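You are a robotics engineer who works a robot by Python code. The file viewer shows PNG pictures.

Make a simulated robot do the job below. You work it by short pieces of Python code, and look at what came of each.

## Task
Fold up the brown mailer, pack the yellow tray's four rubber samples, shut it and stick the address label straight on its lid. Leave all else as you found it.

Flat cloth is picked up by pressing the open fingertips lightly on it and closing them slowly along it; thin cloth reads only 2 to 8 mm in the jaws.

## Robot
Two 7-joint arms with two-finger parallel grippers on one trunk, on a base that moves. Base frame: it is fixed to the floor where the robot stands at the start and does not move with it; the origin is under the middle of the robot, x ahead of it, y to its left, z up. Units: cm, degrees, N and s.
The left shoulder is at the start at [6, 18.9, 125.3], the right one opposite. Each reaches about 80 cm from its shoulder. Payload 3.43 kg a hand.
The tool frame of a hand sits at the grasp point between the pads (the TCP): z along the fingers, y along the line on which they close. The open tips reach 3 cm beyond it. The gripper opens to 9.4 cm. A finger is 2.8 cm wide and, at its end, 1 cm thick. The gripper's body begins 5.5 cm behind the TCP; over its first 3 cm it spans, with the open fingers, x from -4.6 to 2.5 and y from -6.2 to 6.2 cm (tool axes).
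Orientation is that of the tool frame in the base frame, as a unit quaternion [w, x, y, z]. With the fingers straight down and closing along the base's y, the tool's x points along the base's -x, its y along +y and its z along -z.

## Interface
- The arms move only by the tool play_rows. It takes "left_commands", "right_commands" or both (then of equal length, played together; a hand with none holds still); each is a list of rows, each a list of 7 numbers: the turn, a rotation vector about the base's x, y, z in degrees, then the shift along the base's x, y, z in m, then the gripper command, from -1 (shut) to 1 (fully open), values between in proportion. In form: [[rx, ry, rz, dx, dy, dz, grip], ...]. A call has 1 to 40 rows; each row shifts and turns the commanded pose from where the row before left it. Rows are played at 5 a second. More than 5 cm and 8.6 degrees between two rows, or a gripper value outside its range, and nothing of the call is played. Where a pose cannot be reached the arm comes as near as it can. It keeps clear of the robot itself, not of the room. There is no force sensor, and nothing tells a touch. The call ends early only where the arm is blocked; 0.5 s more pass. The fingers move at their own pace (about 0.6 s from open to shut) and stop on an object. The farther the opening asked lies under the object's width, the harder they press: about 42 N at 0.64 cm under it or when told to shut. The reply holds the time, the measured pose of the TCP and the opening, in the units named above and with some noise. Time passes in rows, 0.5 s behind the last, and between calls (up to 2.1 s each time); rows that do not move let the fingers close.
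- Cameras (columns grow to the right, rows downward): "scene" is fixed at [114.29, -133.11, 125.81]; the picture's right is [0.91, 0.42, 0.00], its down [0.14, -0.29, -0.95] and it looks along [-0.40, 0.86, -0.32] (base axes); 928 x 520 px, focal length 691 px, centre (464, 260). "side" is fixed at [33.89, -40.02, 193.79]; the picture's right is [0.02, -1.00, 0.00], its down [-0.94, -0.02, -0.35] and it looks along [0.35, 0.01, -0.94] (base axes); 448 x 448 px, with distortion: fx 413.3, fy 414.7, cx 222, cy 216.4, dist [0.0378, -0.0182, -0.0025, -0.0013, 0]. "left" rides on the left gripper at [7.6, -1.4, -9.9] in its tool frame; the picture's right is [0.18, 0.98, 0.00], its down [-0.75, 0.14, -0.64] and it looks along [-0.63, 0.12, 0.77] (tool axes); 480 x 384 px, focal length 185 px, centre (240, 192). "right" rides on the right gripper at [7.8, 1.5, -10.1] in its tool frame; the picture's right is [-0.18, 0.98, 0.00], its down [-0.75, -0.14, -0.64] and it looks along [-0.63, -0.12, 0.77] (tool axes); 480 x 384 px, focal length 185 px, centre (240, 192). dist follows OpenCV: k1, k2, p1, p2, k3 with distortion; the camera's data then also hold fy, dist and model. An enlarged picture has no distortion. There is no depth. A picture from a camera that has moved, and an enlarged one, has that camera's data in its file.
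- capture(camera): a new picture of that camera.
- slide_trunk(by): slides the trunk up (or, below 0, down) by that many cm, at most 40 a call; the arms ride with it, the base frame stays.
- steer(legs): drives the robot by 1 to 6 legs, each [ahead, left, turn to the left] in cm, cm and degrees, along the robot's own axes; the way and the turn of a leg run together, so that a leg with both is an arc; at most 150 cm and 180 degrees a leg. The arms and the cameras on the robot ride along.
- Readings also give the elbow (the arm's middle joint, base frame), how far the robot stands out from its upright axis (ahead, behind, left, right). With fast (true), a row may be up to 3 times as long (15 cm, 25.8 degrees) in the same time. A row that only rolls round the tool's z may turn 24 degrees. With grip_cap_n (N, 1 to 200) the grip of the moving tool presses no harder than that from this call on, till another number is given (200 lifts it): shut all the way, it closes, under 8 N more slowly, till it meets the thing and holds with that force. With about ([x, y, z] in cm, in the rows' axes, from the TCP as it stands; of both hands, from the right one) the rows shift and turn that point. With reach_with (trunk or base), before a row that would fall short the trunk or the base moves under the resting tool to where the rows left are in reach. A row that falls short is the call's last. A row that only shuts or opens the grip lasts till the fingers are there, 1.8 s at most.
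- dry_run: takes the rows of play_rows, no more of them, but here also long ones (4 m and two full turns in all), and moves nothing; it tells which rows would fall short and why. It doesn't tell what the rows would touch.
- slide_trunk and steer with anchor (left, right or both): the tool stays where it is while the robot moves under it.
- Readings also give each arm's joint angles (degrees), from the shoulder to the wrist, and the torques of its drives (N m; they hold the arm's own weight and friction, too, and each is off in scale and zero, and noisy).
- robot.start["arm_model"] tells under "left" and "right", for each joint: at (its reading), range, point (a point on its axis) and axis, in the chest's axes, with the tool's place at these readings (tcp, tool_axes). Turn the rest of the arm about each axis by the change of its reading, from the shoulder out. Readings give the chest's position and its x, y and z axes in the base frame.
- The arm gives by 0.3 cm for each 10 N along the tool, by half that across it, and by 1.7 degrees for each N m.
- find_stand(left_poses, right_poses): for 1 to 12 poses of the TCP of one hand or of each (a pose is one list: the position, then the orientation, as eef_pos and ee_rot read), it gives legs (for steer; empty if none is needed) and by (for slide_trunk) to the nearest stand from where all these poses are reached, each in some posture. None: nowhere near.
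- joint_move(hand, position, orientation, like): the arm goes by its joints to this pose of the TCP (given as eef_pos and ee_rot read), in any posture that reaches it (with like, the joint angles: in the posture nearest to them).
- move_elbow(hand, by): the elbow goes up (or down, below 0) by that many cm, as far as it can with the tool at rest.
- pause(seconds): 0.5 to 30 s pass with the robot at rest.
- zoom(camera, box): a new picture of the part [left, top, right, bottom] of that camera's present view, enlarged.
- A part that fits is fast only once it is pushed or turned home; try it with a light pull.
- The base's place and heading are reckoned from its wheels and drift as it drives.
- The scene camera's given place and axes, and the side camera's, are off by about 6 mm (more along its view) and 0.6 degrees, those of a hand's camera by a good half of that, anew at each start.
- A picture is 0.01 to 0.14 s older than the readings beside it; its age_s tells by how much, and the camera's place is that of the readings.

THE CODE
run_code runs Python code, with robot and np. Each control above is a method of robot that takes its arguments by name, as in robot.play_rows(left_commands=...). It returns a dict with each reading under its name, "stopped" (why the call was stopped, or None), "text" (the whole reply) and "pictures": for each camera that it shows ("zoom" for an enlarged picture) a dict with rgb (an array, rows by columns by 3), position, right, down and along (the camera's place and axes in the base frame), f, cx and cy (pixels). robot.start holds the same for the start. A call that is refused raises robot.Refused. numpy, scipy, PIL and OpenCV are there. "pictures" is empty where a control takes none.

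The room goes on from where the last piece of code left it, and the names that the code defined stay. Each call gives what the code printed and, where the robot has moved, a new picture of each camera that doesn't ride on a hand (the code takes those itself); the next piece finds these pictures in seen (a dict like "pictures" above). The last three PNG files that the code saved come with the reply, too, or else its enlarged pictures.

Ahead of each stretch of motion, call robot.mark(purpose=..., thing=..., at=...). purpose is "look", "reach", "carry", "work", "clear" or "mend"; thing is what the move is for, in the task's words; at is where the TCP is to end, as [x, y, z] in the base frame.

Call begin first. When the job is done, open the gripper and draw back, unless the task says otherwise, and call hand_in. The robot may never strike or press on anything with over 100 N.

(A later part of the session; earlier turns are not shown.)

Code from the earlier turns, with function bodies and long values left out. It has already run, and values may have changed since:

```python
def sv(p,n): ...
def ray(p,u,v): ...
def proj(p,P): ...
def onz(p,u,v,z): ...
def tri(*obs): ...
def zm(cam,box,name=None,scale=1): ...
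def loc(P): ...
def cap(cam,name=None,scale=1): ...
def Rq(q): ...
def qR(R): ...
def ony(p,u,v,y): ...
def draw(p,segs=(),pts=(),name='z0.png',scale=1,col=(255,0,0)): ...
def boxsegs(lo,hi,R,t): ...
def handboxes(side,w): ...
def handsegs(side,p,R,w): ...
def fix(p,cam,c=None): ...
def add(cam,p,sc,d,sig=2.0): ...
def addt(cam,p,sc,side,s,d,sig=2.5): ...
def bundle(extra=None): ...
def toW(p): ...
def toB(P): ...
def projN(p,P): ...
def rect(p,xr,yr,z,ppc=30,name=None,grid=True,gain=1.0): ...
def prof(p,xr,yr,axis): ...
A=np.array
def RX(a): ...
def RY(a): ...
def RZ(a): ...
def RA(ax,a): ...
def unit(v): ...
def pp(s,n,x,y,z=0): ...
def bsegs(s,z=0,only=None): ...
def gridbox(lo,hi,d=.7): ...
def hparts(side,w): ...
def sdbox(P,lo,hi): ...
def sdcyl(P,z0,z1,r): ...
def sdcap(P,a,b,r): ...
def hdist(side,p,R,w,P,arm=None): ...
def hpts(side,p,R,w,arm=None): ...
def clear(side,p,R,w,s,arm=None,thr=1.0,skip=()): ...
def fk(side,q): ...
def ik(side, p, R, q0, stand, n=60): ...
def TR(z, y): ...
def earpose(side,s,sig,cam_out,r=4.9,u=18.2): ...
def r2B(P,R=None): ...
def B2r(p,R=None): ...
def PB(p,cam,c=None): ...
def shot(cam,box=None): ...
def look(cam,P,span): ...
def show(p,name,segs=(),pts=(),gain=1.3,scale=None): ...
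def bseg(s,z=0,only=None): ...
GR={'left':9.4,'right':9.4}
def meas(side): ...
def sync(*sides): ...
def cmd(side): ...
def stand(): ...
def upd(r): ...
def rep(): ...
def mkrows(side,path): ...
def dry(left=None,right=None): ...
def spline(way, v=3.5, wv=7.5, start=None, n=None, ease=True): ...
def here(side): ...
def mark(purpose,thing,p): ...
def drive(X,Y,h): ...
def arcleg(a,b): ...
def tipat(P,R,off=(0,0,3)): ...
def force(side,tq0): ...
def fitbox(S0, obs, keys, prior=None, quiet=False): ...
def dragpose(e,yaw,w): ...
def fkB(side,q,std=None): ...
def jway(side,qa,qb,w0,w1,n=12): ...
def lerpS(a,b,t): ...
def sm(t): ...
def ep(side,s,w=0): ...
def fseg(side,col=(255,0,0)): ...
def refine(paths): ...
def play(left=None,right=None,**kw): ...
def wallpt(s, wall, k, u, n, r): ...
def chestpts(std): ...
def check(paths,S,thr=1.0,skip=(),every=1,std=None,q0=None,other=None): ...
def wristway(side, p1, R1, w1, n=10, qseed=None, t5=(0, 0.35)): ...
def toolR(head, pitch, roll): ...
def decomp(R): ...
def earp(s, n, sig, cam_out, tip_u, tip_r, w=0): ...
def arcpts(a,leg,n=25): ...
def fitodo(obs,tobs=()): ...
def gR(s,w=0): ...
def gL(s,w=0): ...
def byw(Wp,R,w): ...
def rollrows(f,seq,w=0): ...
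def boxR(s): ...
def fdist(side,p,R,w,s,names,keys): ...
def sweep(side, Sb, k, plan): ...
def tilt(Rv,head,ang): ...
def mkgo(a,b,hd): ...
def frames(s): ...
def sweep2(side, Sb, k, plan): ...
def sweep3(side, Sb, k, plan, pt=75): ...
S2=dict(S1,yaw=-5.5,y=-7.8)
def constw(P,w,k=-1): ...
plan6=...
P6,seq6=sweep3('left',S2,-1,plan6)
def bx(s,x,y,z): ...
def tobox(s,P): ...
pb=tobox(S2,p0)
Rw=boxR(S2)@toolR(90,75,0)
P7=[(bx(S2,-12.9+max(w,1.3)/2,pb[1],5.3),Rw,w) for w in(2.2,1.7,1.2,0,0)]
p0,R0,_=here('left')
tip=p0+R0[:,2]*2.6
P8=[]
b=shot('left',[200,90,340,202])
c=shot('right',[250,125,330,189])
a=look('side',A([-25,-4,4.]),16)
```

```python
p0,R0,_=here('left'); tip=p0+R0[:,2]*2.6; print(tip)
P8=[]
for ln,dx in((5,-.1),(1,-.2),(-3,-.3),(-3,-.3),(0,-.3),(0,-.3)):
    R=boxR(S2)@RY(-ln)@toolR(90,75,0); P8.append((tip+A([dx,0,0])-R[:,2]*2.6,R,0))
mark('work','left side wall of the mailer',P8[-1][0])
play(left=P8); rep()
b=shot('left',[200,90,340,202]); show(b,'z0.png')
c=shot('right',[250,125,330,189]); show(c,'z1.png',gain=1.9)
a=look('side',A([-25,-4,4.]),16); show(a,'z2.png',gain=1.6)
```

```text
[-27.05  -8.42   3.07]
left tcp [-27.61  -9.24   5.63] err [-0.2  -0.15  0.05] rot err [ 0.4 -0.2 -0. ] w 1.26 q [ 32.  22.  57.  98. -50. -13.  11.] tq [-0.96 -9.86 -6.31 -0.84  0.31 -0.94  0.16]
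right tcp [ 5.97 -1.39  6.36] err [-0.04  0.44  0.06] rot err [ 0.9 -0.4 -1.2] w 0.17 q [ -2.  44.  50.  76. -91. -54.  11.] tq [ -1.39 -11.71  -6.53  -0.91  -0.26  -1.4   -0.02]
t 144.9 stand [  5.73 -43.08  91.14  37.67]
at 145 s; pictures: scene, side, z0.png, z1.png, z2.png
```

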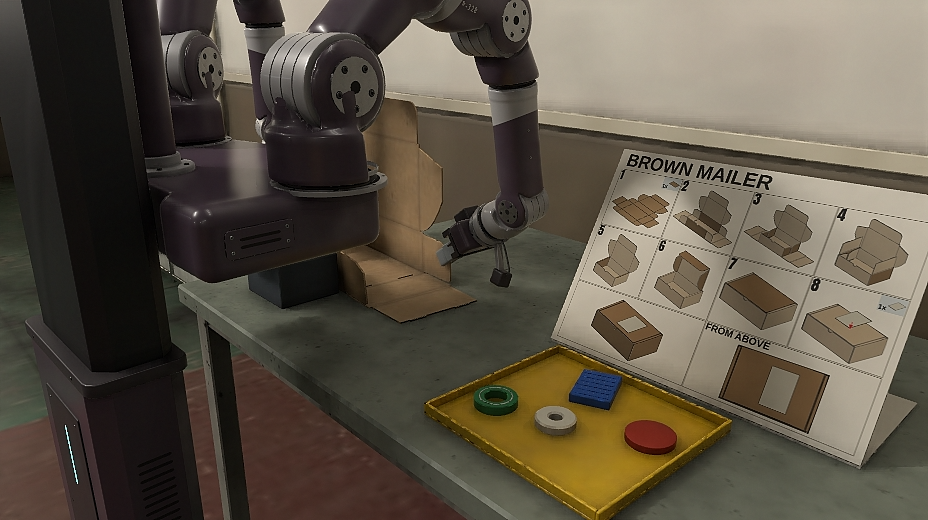

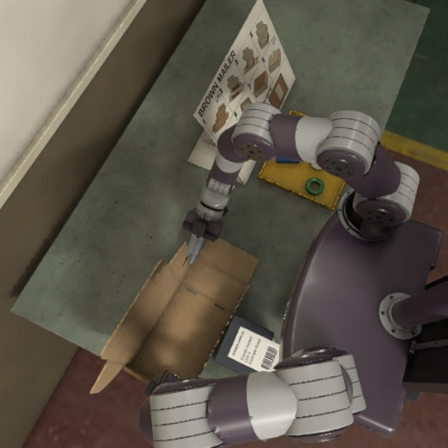

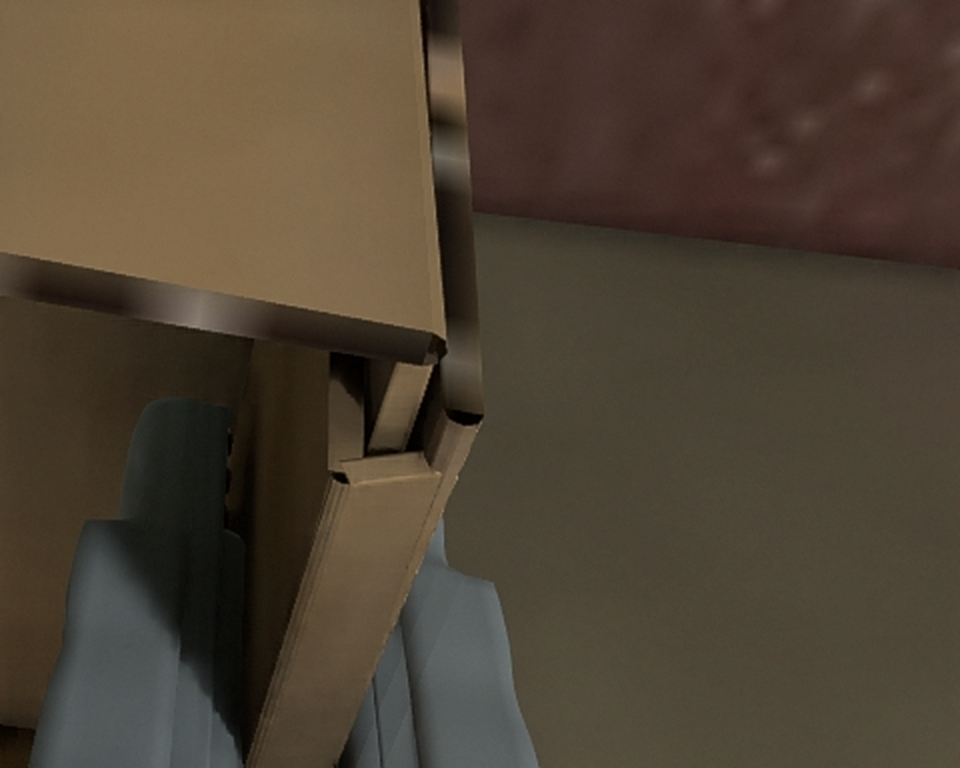

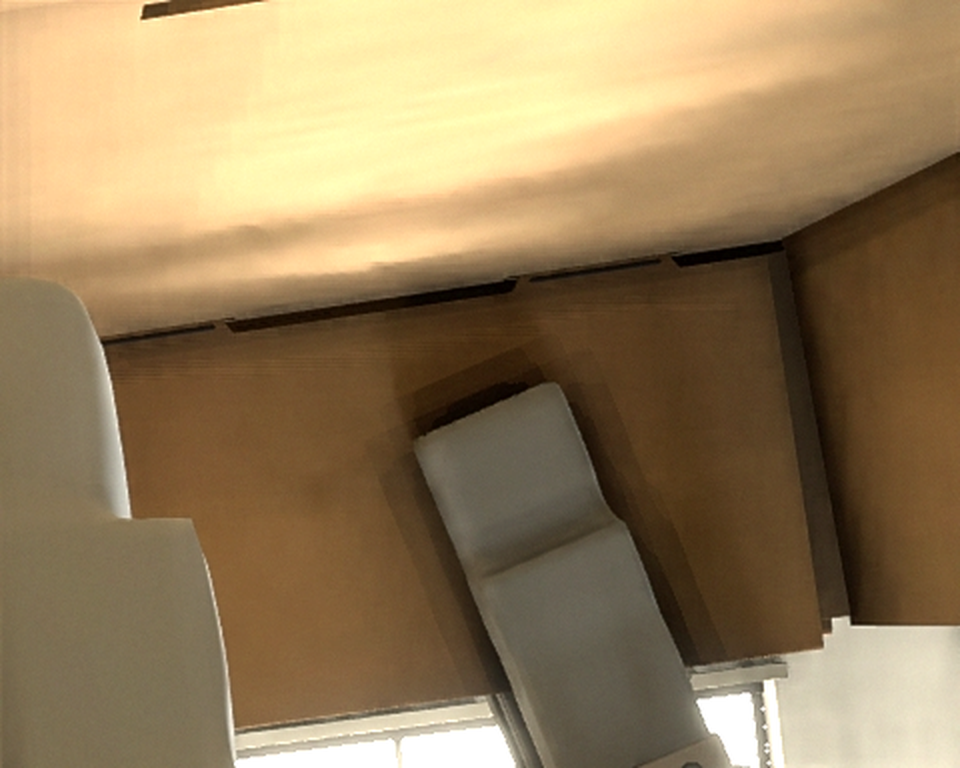

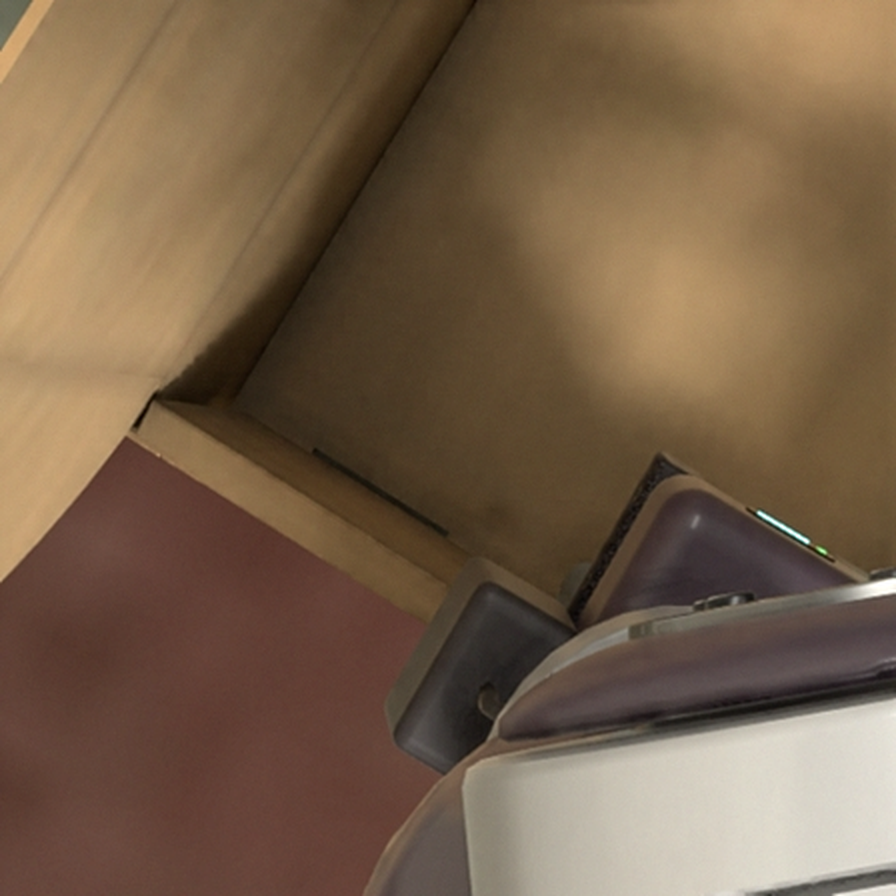

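```python
for k,v in hparts('left',1.26).items(): print(k,[np.round(x,2) for x in v])
c=shot('right',[255,160,345,232]); show(c,'z0.png',gain=1.5)
b=shot('left'); show(b,'z1.png')
```

```text
f+ [array([-1.4 ,  0.63,  0.2 ]), array([1.4 , 1.63, 3.  ])]
f- [array([-1.4 , -1.63,  0.2 ]), array([ 1.4 , -0.63,  3.  ])]
g+ [array([-1.6 ,  0.63, -5.5 ]), array([1.6 , 2.13, 0.2 ])]
g- [array([-1.6 , -2.13, -5.5 ]), array([ 1.6 , -0.63,  0.2 ])]
body [array([ -2.5,  -5.2, -10.4]), array([ 2.5,  5.2, -5.5])]
mot [array([-4.6, -2. , -9.8]), array([-2.3,  2. , -5.5])]
cam [array([  6. ,  -3.3, -13. ]), array([10.4,  0.8, -9. ])]
stalk [array([  3. ,  -2.9, -14.5]), array([  8. ,   0.1, -11. ])]
at 145 s; pictures: z0.png, z1.png
```

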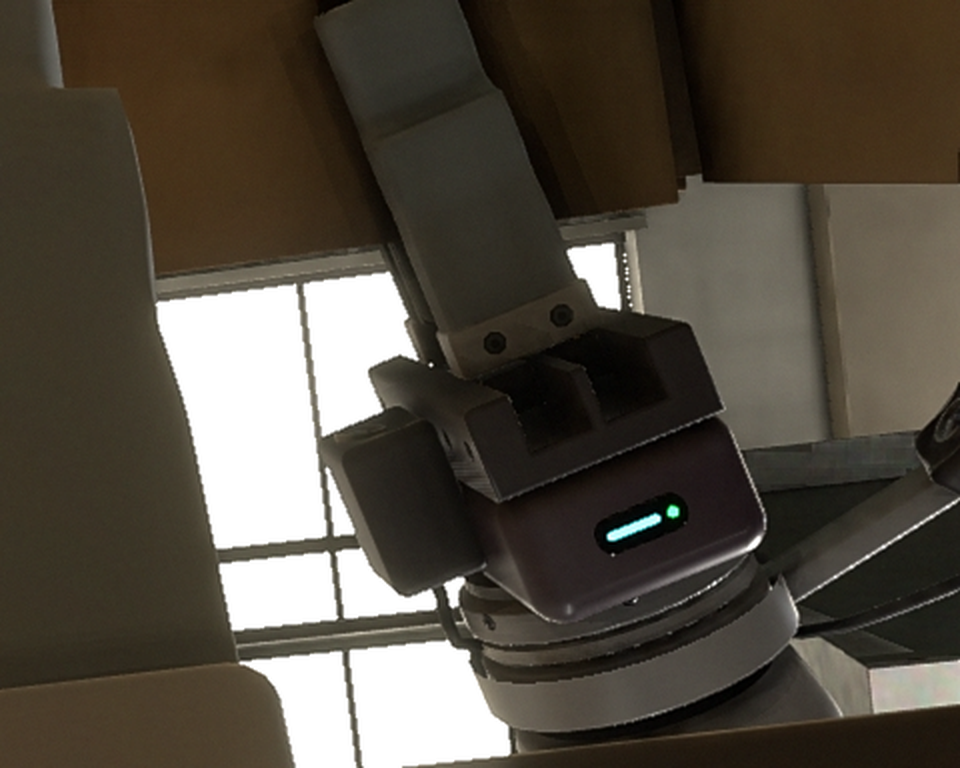

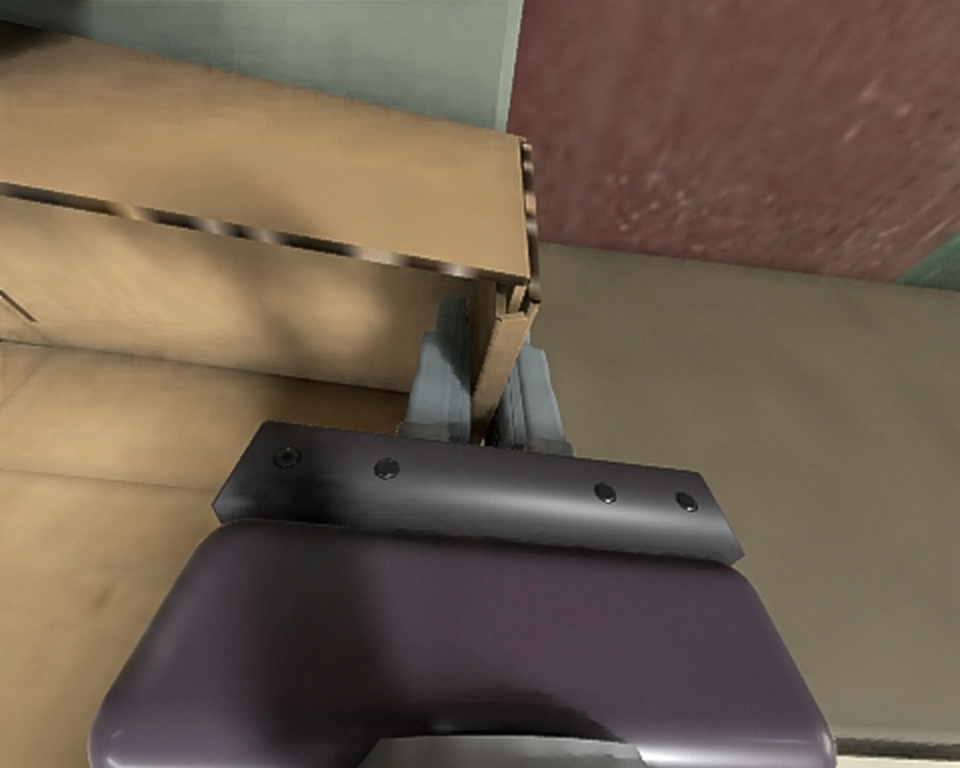

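```python
p0,R0,_=here('left'); print(p0)
S3=dict(S2,x=-15.05,oL=90,sL=70,iL=110)
P9=[]
for pt,z in((73,5.0),(71,4.4),(70,3.9),(70,3.5),(70,3.1),(70,3.1)):
    P9.append((A([p0[0],p0[1],z]),boxR(S2)@toolR(90,pt,0),0))
q=check({'left':P9},S3,thr=1.2,skip=('iL','sL','oL','eFL','eBL'))
```

```text
[-27.41  -9.09   5.58]
0 [('left', {'sL:body': 1.1, 'iL:body': 1.1})]
1 [('left', {'base:f+': 0.8, 'eFL:body': 0.9, 'oL:body': 0.6, 'sL:body': 0.4, 'iL:body': 0.4, 'table': 1.1})]
2 [('left', {'base:f+': 0.3, 'eFL:body': 0.3, 'oL:body': 0.1, 'sL:body': -0.1, 'iL:body': -0.1, 'table': 0.6})]
3 [('left', {'base:f+': -0.1, 'eFL:body': -0.1, 'oL:body': -0.3, 'sL:body': -0.4, 'iL:body': -0.5, 'table': 0.2})]
4 [('left', {'base:f-': -0.4, 'eFL:body': -0.3, 'oL:body': -0.5, 'sL:body': -0.7, 'iL:body': -0.7, 'table': -0.2})]
n 6 end q {'left': [33.0, 26.0, 60.0, 95.0, -37.0, -21.0, -2.0]}
at 145 s; pictures: none, as the robot has not moved
```

```python
mark('work','left side wall of the mailer',P9[-1][0])
play(left=P9,grip_cap_n=14); rep()
b=shot('left',[200,120,340,232]); show(b,'z0.png')
c=shot('right',[250,125,330,189]); show(c,'z1.png',gain=1.9)
a=look('side',A([-25,-4,4.]),16); show(a,'z2.png',gain=1.6)
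```

```text
left tcp [-27.56  -9.25   3.7 ] err [-0.15 -0.16  0.6 ] rot err [ 0.2 -0.2 -0.2] w 1.4 q [ 34.  21.  66.  91. -45. -19.   5.] tq [-0.77 -4.41 -1.62  0.32  0.04  0.56 -0.04]
right tcp [ 6.04 -1.49  6.39] err [0.04 0.34 0.09] rot err [ 1.1 -0.4 -1.2] w 0.17 q [ -2.  44.  50.  76. -91. -54.  11.] tq [ -0.83 -11.57  -6.26  -0.99  -0.3   -1.28  -0.02]
t 146.2 stand [  5.88 -43.16  91.14  37.66]
at 146 s; pictures: scene, side, z0.png, z1.png, z2.png
```

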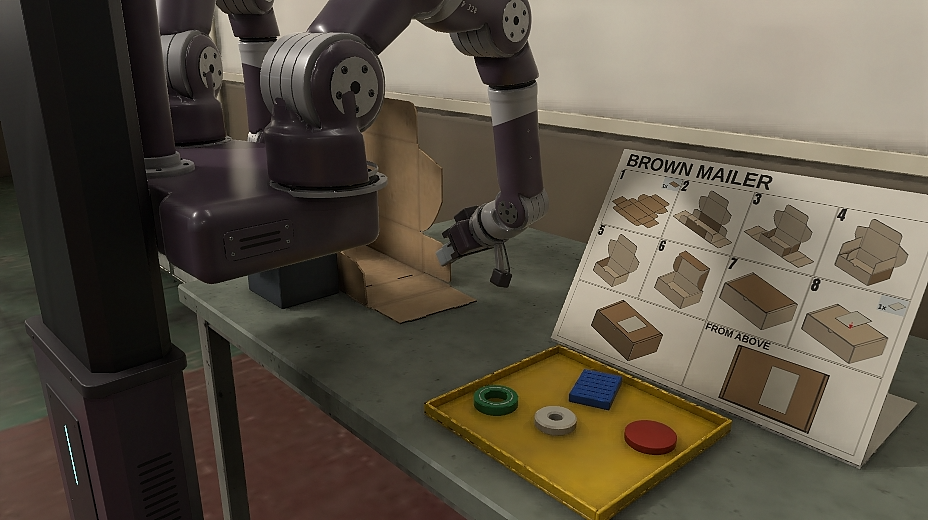

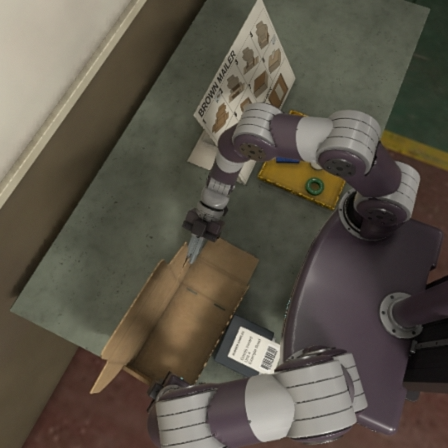

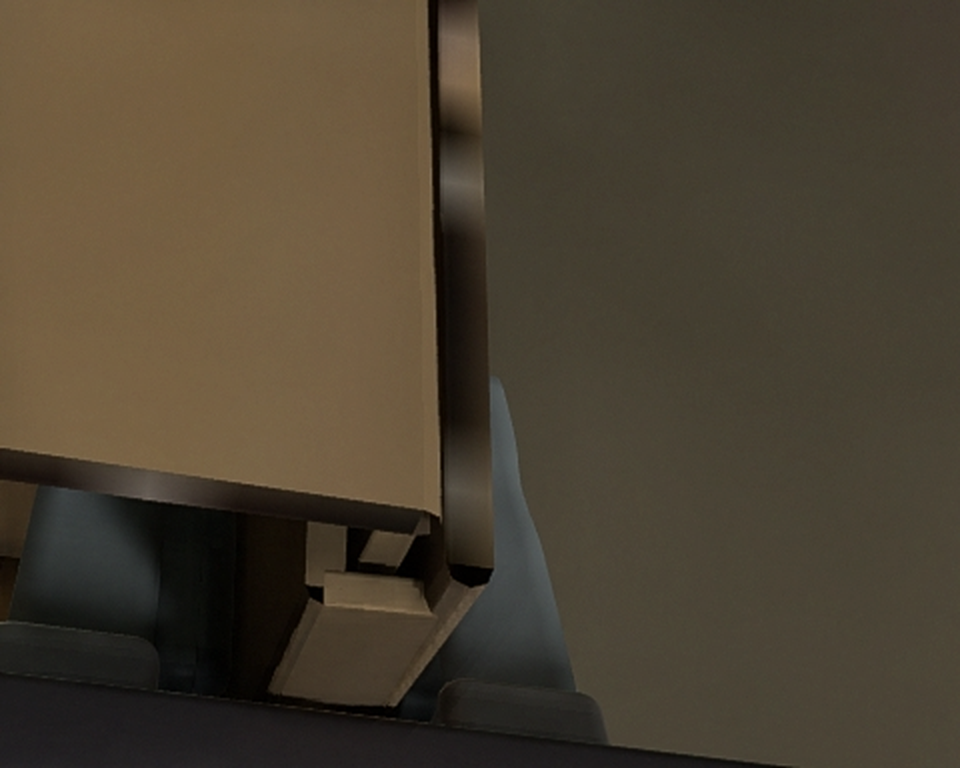

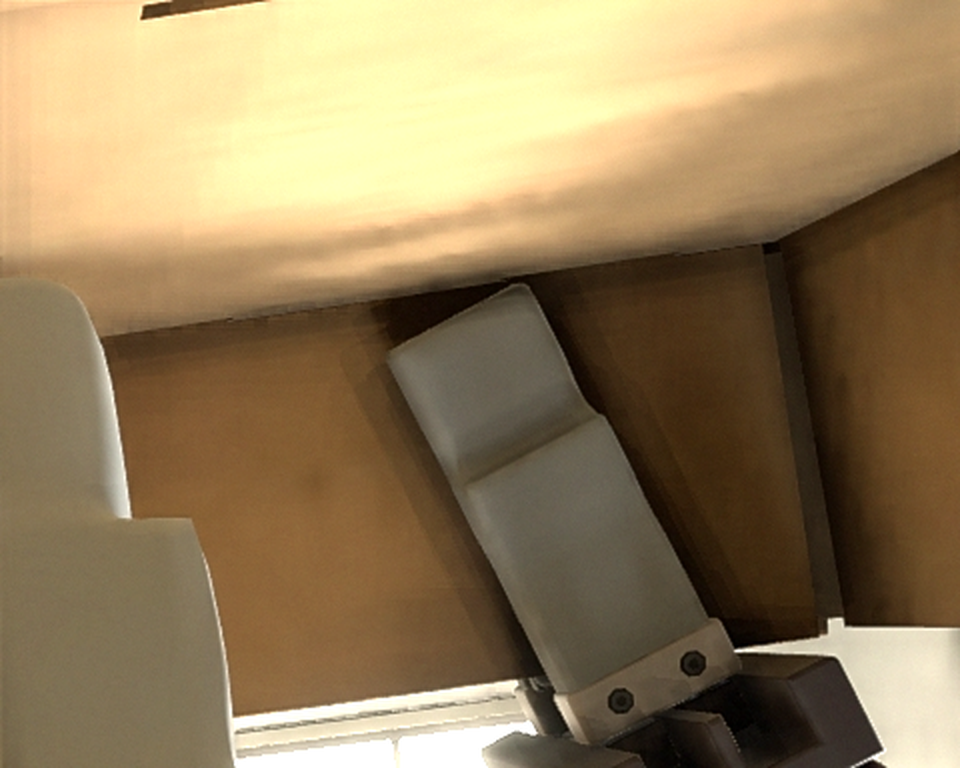

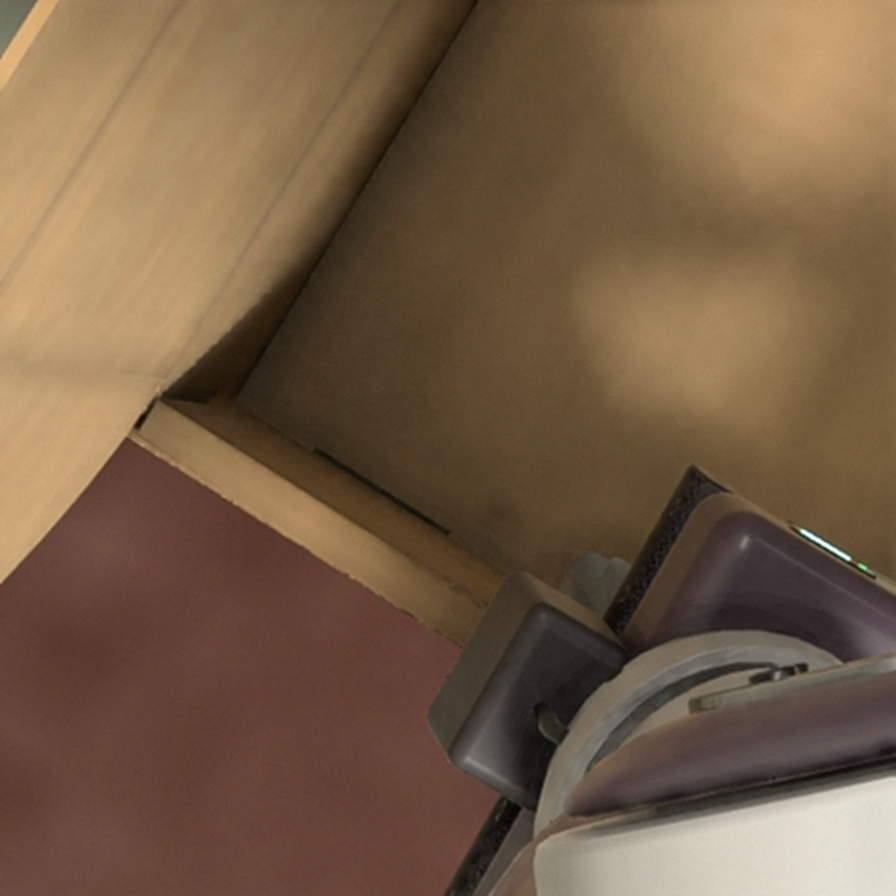

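```python
pl,Rl,_=here('left'); pr,Rr,_=here('right'); ex=boxR(S2)[:,0]; ey=boxR(S2)[:,1]
PL=[(pl+A([0,0,.55]),Rl,0)]
PRr=[(pr+ey*.2,Rr,1.8),(pr+ey*.3+ex*.3,Rr,2.2),(pr+ey*.3+ex*2.0+A([0,0,.3]),Rr,2.2),(pr+ey*.6+ex*3.7+A([0,0,.5]),Rr,2.2),(pr+ey*2.3+ex*3.9+A([0,0,.5]),Rr,0)]
S4=dict(S3,sL=90,iL=90,eBL=90,eFL=90)
check({'left':PL,'right':PRr},S4,thr=.5,skip=('iL','sL','oL','eFL','eBL','eBR')); dry(right=PRr)
```

```text
0 [('left', {'base:f+': 0.0, 'eFL:body': 0.1, 'oL:body': -0.1, 'sL:body': -0.1, 'iL:body': -0.1, 'table': 0.4})]
n 5 end q {'left': [33.0, 25.0, 60.0, 96.0, -39.0, -20.0, -1.0], 'right': [5.0, 49.0, 42.0, 77.0, -101.0, -57.0, 15.0]}
dry: every row is in reach
at 146 s; pictures: scene, side
```

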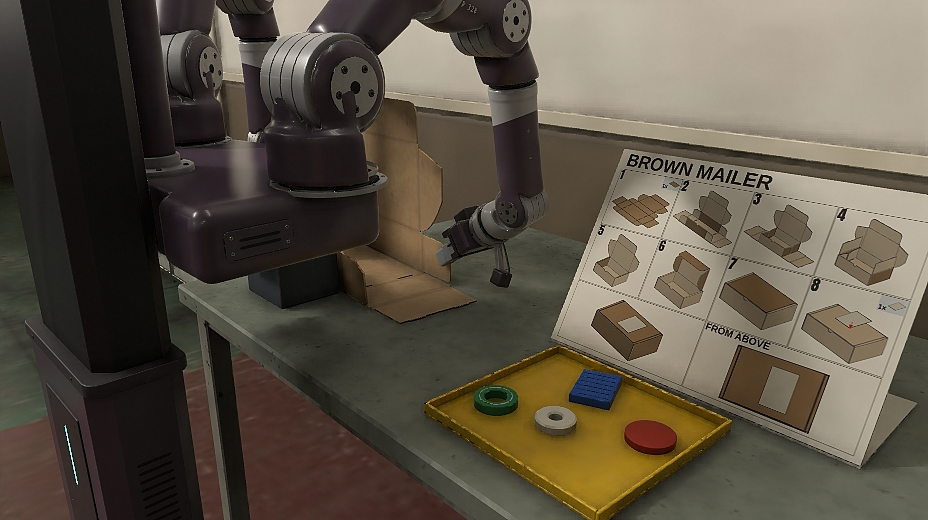

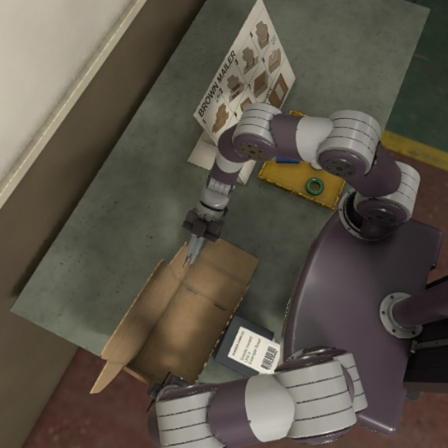

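```python
def attip(T,R,w): return (A(T)-3*R[:,2],R,w)
T0=pr+3*Rr[:,2]; hd,pt0,rl=decomp(Rr); print(hd,pt0,rl,tobox(S2,T0))
PRr=[attip(T0+ey*.25,Rr,1.8),attip(T0+ey*.35+ex*.3,Rr,2.2),attip(T0+ey*.4+ex*2.0,toolR(hd,pt0+3,0),2.2),attip(T0+ey*.7+ex*3.8,toolR(hd,pt0+6,0),2.2),attip(T0+ey*2.5+ex*4.0,toolR(hd,pt0+9,0),0)]
mark('reach','right back ear of the mailer',PRr[-1][0])
play(left=PL,right=PRr,grip_cap_n=200); rep()
a=look('side',A([-8,-7,5.]),50); show(a,'z0.png',bseg(S4))
c=shot('right'); show(c,'z1.png',bseg(S4))
```

```text
179.05009496836686 34.99847240807972 0.6103796978343428 [17.77  7.75  4.55]
left tcp [-27.46  -9.36   3.68] err [-0.05 -0.27  0.03] rot err [ 0.2 -0.1  0.3] w 1.28 q [ 34.  21.  66.  91. -44. -19.   4.] tq [ 0.12 -8.27 -3.76 -1.71  0.13 -0.35 -0.36]
right tcp [9.84 0.55 6.82] err [-0.09  0.27  0.16] rot err [ 1.2 -0.5 -0.9] w 0.0 q [   1.   42.   46.   78. -100.  -47.   18.] tq [ -0.08 -12.27  -7.72  -1.94   0.2   -0.89   0.  ]
t 148.3 stand [  5.78 -43.17  91.14  37.71]
at 148 s; pictures: scene, side, z0.png, z1.png
```

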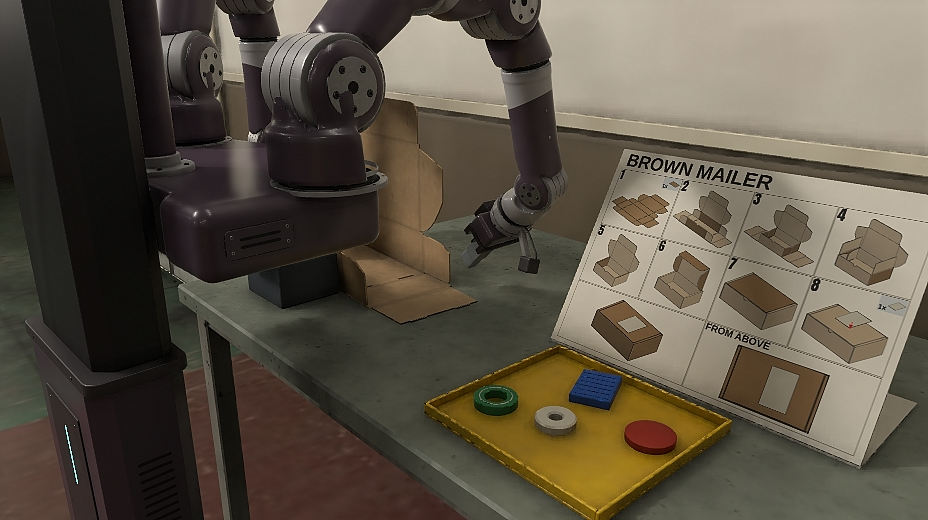

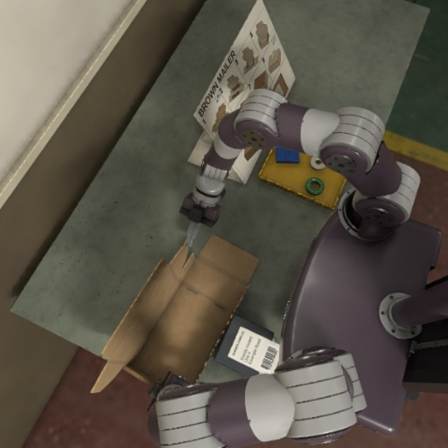

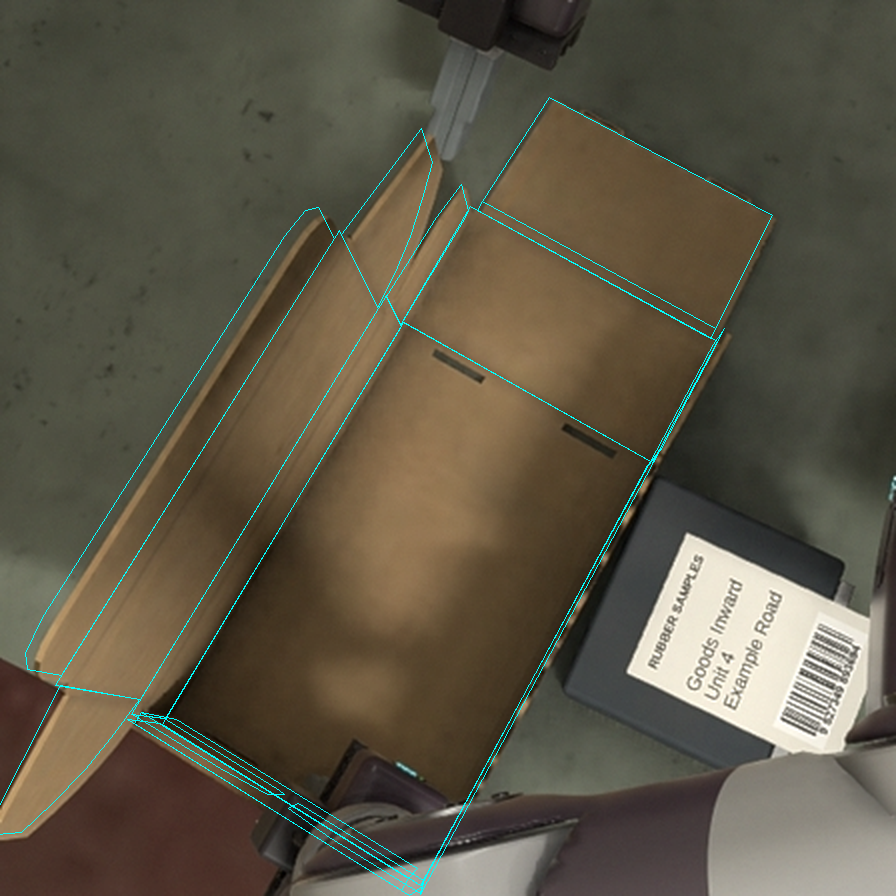

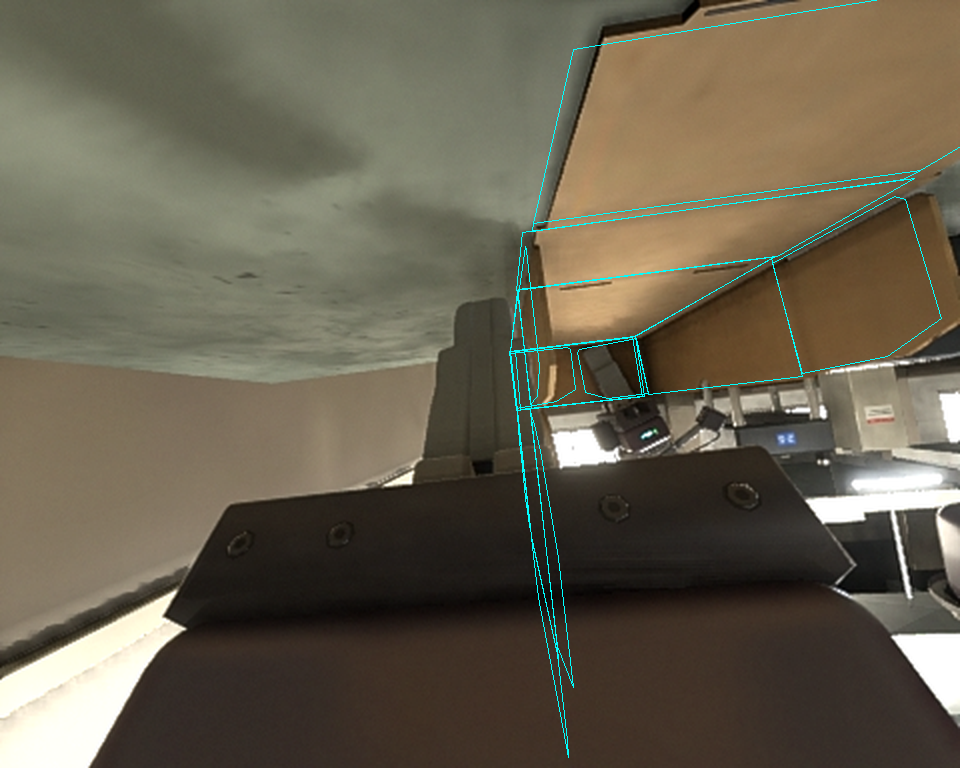

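```python
sync('right'); GR['right']=0
obs=[(a,2,{('base',11.9,4.32):(458,366),('base',11.9,-4.32):(589,440),('iR',28.6,7.55):(551,100),('iR',28.6,-7.55):(775,217),('tuck',-11,31.79,0):(62,686),('tuck',11,31.79,0):(343,236)}),
     (c,2,{('base',11.9,4.32):(585,286),('base',11.9,-4.32):(722,268),('iR',28.6,7.55):(603,38),('oR',20.37,8.25):(534,232),('eFR',19.6,-8.45):(920,194)})]
S5=fitbox(S4,obs,['x','y','yaw','back','lid','front'],{'lid':(0,1),'front':(86,1),'back':(89.5,1)})
def pushear(side,Sb,n,rows,w=0):
    # rows: (phi,u,ztip,R in box axes)
    k=1 if n[1]=='B' else -1; j=-1 if n[2]=='L' else 1; out=[];seq=[]
    for ph,u,zt,Rb,gap in rows:
        s=dict(Sb); s[n]=ph; R=boxR(s)@Rb; nrm=frames(s)[n][0][:,2]
        p=pp(s,n,j*(12.22+u),k*(8.13+zt),0)-3*R[:,2]-4*nrm
        for it in range(40):
            d=fdist(side,p,R,max(w,.01),s,[n],('f+','f-','g+','g-'))-gap; p=p+nrm*d*.9
            if abs(d)<.005: break
        out.append((p,R,w)); seq.append(s)
    return out,seq
rows=[(0,6.2,4.5,toolR(184,46,0),.3),(14,5.9,4.5,toolR(182,48,0),0),(32,5.9,4.5,toolR(178,52,0),0),(52,5.9,4.5,toolR(173,56,0),0),(72,5.9,4.5,toolR(167,59,0),0),(92,5.9,4.5,toolR(160,61,0),0),(111,5.9,4.5,toolR(153,62,0),0),(128,5.9,4.5,toolR(146,62,0),0),(142,5.9,4.5,toolR(140,62,0),0),(152,5.9,4.5,toolR(136,62,0),0)]
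PE,seqE=pushear('right',S5,'eBR',rows)
print(here('right')[0])
for p in PE: print(p[0].round(2),tobox(S5,p[0]+3*p[1][:,2]).round(2))
qE=check({'right':PE},seqE,thr=1.2,skip=('eBR',))
```

```text
{'x': -14.92, 'y': -8.45, 'yaw': -5.27, 'back': 88.88, 'lid': -0.39, 'front': 85.83} res [ 0.43 -0.    0.47 -0.02  0.49 -0.08  0.43 -0.06  0.38 -0.42 -0.11  0.12 -0.    0.01 -0.19  0.05 -0.09  0.22  0.1   0.03 -0.7  -0.09 -0.04 -0.02 -0.06]
[9.84 0.55 6.82]
[ 6.4  -0.48  6.81] [18.42  9.74  4.62]
[ 6.01 -2.19  6.91] [18.27  8.08  4.65]
[ 5.48 -3.94  7.08] [18.06  6.43  4.68]
[ 4.14 -5.86  7.24] [17.08  4.53  4.72]
[ 2.31 -7.27  7.35] [15.55  3.1   4.75]
[ 0.12 -8.06  7.42] [13.58  2.27  4.77]
[-2.18 -8.04  7.45] [11.4   2.22  4.77]
[-3.94 -7.53  7.44] [9.69 2.71 4.76]
[-5.19 -6.79  7.42] [8.46 3.45 4.74]
[-5.93 -6.14  7.41] [7.73 4.1  4.73]
n 10 end q {'right': [-44.0, 25.0, 57.0, 82.0, 10.0, -13.0, -5.0]}
at 148 s; pictures: none, as the robot has not moved
```

```python
r=dry(right=PE)
mark('work','right back ear of the mailer',PE[-1][0])
play(right=PE); rep()
a=look('side',A([-6,-4,5.]),24); show(a,'z0.png',bseg(seqE[-1],only=['eBR','back','base']),gain=1.6)
c=shot('right'); show(c,'z1.png',bseg(seqE[-1],only=['eBR','back','base','front']))
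```

```text
dry: every row is in reach
left tcp [-27.53  -9.45   3.68] err [-0.12 -0.36  0.03] rot err [ 0.  -0.1  0.1] w 1.28 q [ 34.  21.  66.  91. -44. -19.   4.] tq [-1.17 -8.48 -4.14 -0.2   0.15  0.21 -0.22]
right tcp [-5.9  -6.1   7.44] err [0.04 0.04 0.03] rot err [-0.2 -0.   0. ] w 0.0 q [-45.  19.  70.  71.  17.  -8. -13.] tq [ -0.07 -10.77  -9.23  -3.12  -0.09  -0.73  -0.01]
t 150.9 stand [  5.68 -43.21  91.14  37.73]
at 151 s; pictures: scene, side, z0.png, z1.png
```

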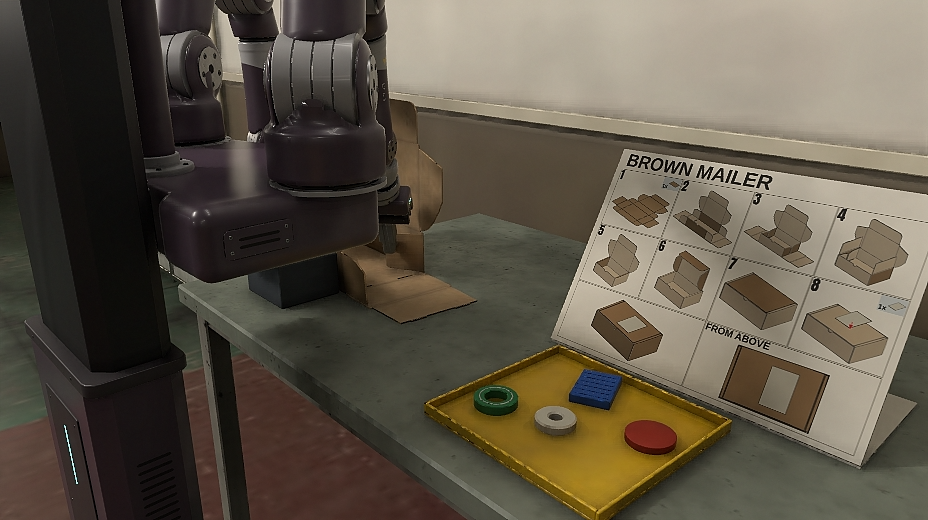

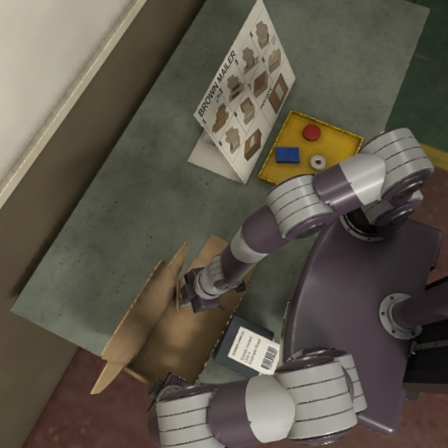

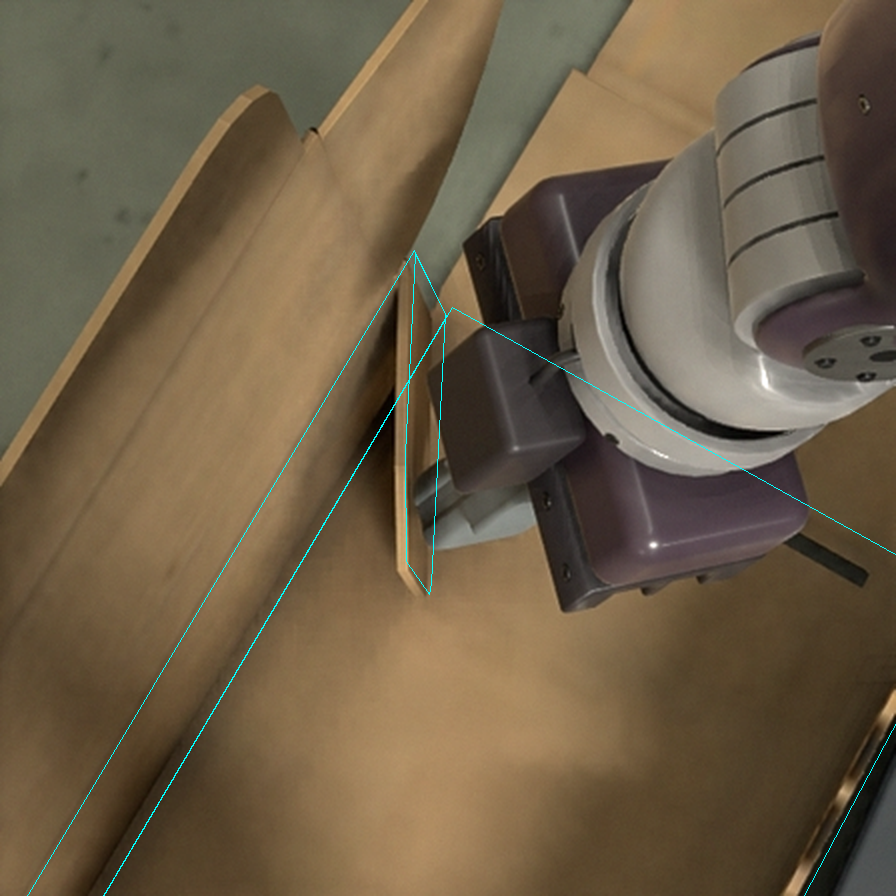

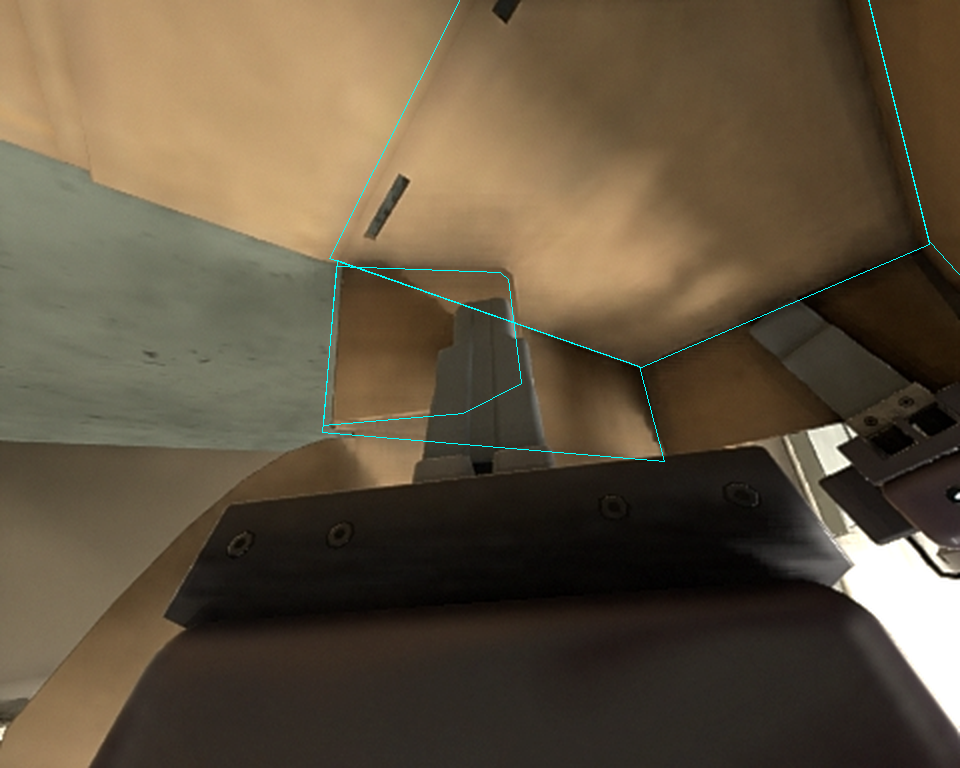

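```python
S6=dict(S5,eBR=86,y=-8.35)
rowsF=[(0,5.7,5.0,toolR(180,72,0),.6),(15,5.7,4.8,toolR(181,72,0),0),(34,5.8,4.6,toolR(183,71,0),0),(54,5.9,4.5,toolR(185,70,0),0),(74,5.9,4.5,toolR(187,70,0),0),(94,5.9,4.5,toolR(190,70,0),0),(113,5.9,4.5,toolR(193,70,0),0),(129,5.9,4.5,toolR(196,70,0),0),(142,5.9,4.5,toolR(198,70,0),0),(152,5.9,4.5,toolR(200,70,0),0)]
PF,seqF=pushear('right',S6,'eFR',rowsF)
Rb=boxR(S6)
way=[here('right'),PE[7],PE[5],attip(bx(S6,15.8,1.2,6.0),Rb@toolR(168,63,0),0),attip(bx(S6,17.6,-4.5,9.6),Rb@toolR(176,69,0),0),attip(bx(S6,18.0,-9.6,9.4),Rb@toolR(180,72,0),0),(PF[0][0]+A([0,-.15,2.3]),PF[0][1],0),PF[0]]
PT=spline(way,v=3.3,wv=8)
seqT=[dict(S6,eBR=max(86,152-22*(i+1))) for i in range(len(PT))]
q=check({'right':PT+PF},seqT+seqF,thr=1.0,skip=())
r=dry(right=PT+PF)
```

```text
0 [('right', {'eBR:f-': -0.6})]
3 [('right', {'eBR:f+': -0.1})]
8 [('right', {'CHEST:body': 1.6})]
9 [('right', {'eFR:f-': 0.6, 'CHEST:wrist': 1.2})]
10 [('right', {'eFR:f-': 0.5, 'CHEST:wrist': 1.2})]
12 [('right', {'eFR:f-': -0.1})]
16 [('right', {'eFR:f-': -0.0})]
17 [('right', {'eFR:f+': -0.1})]
18 [('right', {'eFR:f+': -0.0})]
19 [('right', {'eFR:f+': 0.0})]
20 [('right', {'eFR:f+': -0.1})]
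n 21 end q {'right': [-42.0, 48.0, 13.0, 110.0, -89.0, -18.0, 29.0]}
dry: every row is in reach
at 151 s; pictures: scene, side
```

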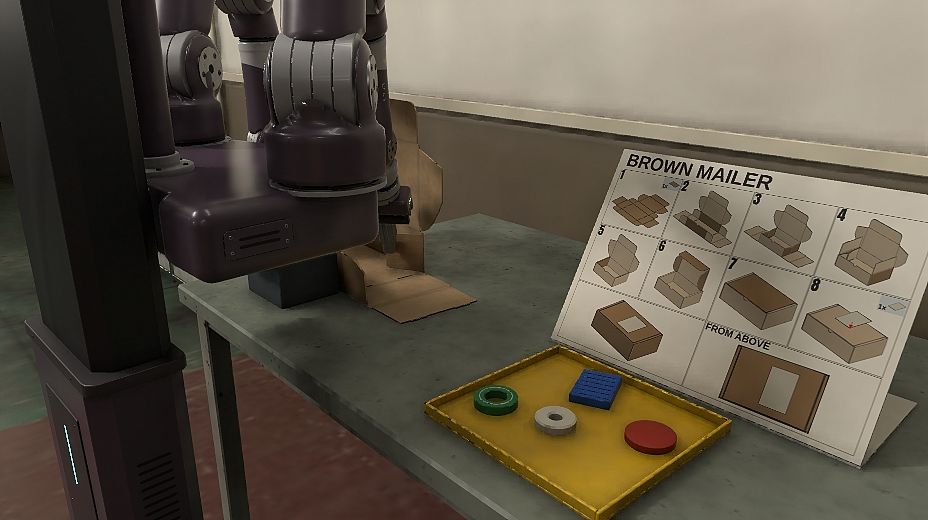

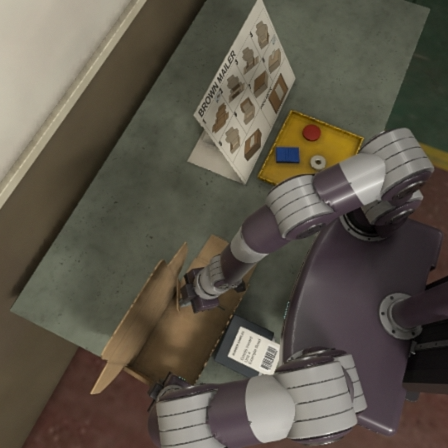

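```python
def carry(h,sA,sB):
    Ra,ta=frames(sA)['base']; Rb,tb=frames(sB)['base']; Q=Rb@Ra.T
    return (Q@(h[0]-ta)+tb,Q@h[1],h[2])
hl=here('left')
S7=dict(S6,yaw=0,x=-13.3,y=-5.2,z=0.03)
print(hl[0],carry(hl,S6,S7)[0])
PF,seqF=pushear('right',S7,'eFR',rowsF); R7=boxR(S7)
way=[here('right'),PE[7],PE[5],attip(bx(S6,16.2,1.5,6.0),Rb@toolR(168,63,0),0),attip(bx(S7,18.0,-4.8,9.6),R7@toolR(174,69,0),0),attip(bx(S7,18.0,-9.6,9.4),R7@toolR(179,72,0),0),(PF[0][0]+A([0,-.15,2.3]),PF[0][1],0),PF[0]]
PT=spline(way,v=3.0,wv=8); n=len(PT); print(n)
tt=np.clip((np.arange(n)-3)/4.,0,1); tt=tt*tt*(3-2*tt)
seqT=[dict(S6,eBR=max(86,152-20*(i+1)),x=S6['x']+(S7['x']-S6['x'])*t,y=S6['y']+(S7['y']-S6['y'])*t,yaw=S6['yaw']*(1-t)) for i,t in enumerate(tt)]
PLm=[carry(hl,S6,s) for s in seqT]; PLm=[(p+A([0,0,.1*(0<t<1)]),R,w) for (p,R,w),t in zip(PLm,tt)]
q=check({'right':PT+PF,'left':PLm},seqT+seqF,thr=.8,skip=('iL','sL','oL','eFL','eBL','base'))
```

```text
[-27.41  -9.09   3.65] [-25.67  -7.08   3.65]
10
0 [('left', {'eFL:body': 0.1, 'oL:body': -0.1, 'sL:body': -0.2, 'iL:body': -0.1, 'table': 0.4}), ('right', {'eBR:f-': -0.6})]
1 [('left', {'eFL:body': 0.1, 'oL:body': -0.1, 'sL:body': -0.2, 'iL:body': -0.1, 'table': 0.4}), ('right', {'eBR:f+': -0.5})]
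2 [('left', {'eFL:body': 0.1, 'oL:body': -0.1, 'sL:body': -0.2, 'iL:body': -0.1, 'table': 0.4}), ('right', {'eBR:f+': -0.6})]
3 [('left', {'eFL:body': 0.1, 'oL:body': -0.1, 'sL:body': -0.2, 'iL:body': -0.1, 'table': 0.4}), ('right', {'eBR:f+': 0.6})]
4 [('left', {'eFL:body': 0.2, 'oL:body': -0.1, 'sL:body': -0.1, 'iL:body': -0.1, 'table': 0.5})]
7 [('left', {'eFL:body': 0.1, 'oL:body': -0.1, 'sL:body': -0.2, 'iL:body': -0.1, 'table': 0.4})]
8 [('left', {'eFL:body': 0.1, 'oL:body': -0.1, 'sL:body': -0.2, 'iL:body': -0.1, 'table': 0.4}), ('right', {'eFR:f-': 0.6})]
9 [('left', {'eFL:body': 0.1, 'oL:body': -0.1, 'sL:body': -0.2, 'iL:body': -0.1, 'table': 0.4}), ('right', {'eFR:f-': 0.5})]
11 [('left', {'eFL:body': 0.1, 'oL:body': -0.1, 'sL:body': -0.2, 'iL:body': -0.1, 'table': 0.4}), ('right', {'eFR:f-': -0.1})]
15 [('left', {'eFL:body': 0.1, 'oL:body': -0.1, 'sL:body': -0.2, 'iL:body': -0.1, 'table': 0.4}), ('right', {'eFR:f-': -0.0})]
16 [('left', {'eFL:body': 0.1, 'oL:body': -0.1, 'sL:body': -0.2, 'iL:body': -0.1, 'table': 0.4}), ('right', {'eFR:f+': -0.1})]
17 [('left', {'eFL:body': 0.1, 'oL:body': -0.1, 'sL:body': -0.2, 'iL:body': -0.1, 'table': 0.4}), ('right', {'eFR:f+': -0.0})]
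18 [('left', {'eFL:body': 0.1, 'oL:body': -0.1, 'sL:body': -0.2, 'iL:body': -0.1, 'table': 0.4}), ('right', {'eFR:f+': 0.0})]
19 [('left', {'eFL:body': 0.1, 'oL:body': -0.1, 'sL:body': -0.2, 'iL:body': -0.1, 'table': 0.4}), ('right', {'eFR:f+': -0.1})]
n 20 end q {'right': [-35.0, 54.0, 3.0, 110.0, -109.0, -21.0, 38.0], 'left': [26.0, 31.0, 52.0, 100.0, -24.0, -22.0, -3.0]}
at 151 s; pictures: none, as the robot has not moved
```

```python
rowsF[0]=(0,5.7,5.0,toolR(180,72,0),1.1)
PF,seqF=pushear('right',S7,'eFR',rowsF)
way=[here('right'),PE[7],PE[5],attip(bx(S6,16.2,1.5,6.0),Rb@toolR(168,63,0),0),attip(bx(S7,18.0,-4.8,9.6),R7@toolR(174,69,0),0),attip(bx(S7,18.0,-10.2,9.5),R7@toolR(179,72,0),0),(PF[0][0]+A([0,-.15,2.3]),PF[0][1],0),PF[0]]
PT=spline(way,v=3.0,wv=8,n=10)
q=check({'right':PT+PF},seqT+seqF,thr=.3,skip=('eFR','eBR'))
mark('work','right back ear of the mailer',here('right')[0]); upd(robot.pause(seconds=3.0))
mark('work','right front ear of the mailer',PF[-1][0])
play(left=PLm,right=PT+PF[1:]); rep()
a=look('side',A([-3,-5,5.]),30); show(a,'z0.png',bseg(seqF[-1],only=['eBR','eFR','back','front','base']),gain=1.6)
c=shot('right'); show(c,'z1.png',bseg(seqF[-1],only=['eBR','eFR','back','base','front']))
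b=shot('left'); show(b,'z2.png')
```

```text
n 20 end q {'right': [-35.0, 54.0, 3.0, 110.0, -109.0, -21.0, 38.0]}
left tcp [-25.7   -7.28   3.62] err [-0.04 -0.2  -0.03] rot err [ 0.1 -0.4  0.1] w 1.28 q [ 28.  20.  68.  89. -35. -17.   7.] tq [-0.42 -8.51 -4.52 -0.88  0.29 -0.23 -0.16]
right tcp [-4.55 -9.    7.89] err [-0.05 -0.    0.09] rot err [-0.2 -0.2 -0.2] w 0.0 q [ -36.   46.   18.  100. -115.  -21.   45.] tq [ -0.64 -12.85  -8.08  -1.71   0.03  -0.5    0.04]
t 158.3 stand [  5.82 -43.05  91.14  37.75]
at 158 s; pictures: scene, side, z0.png, z1.png, z2.png
```

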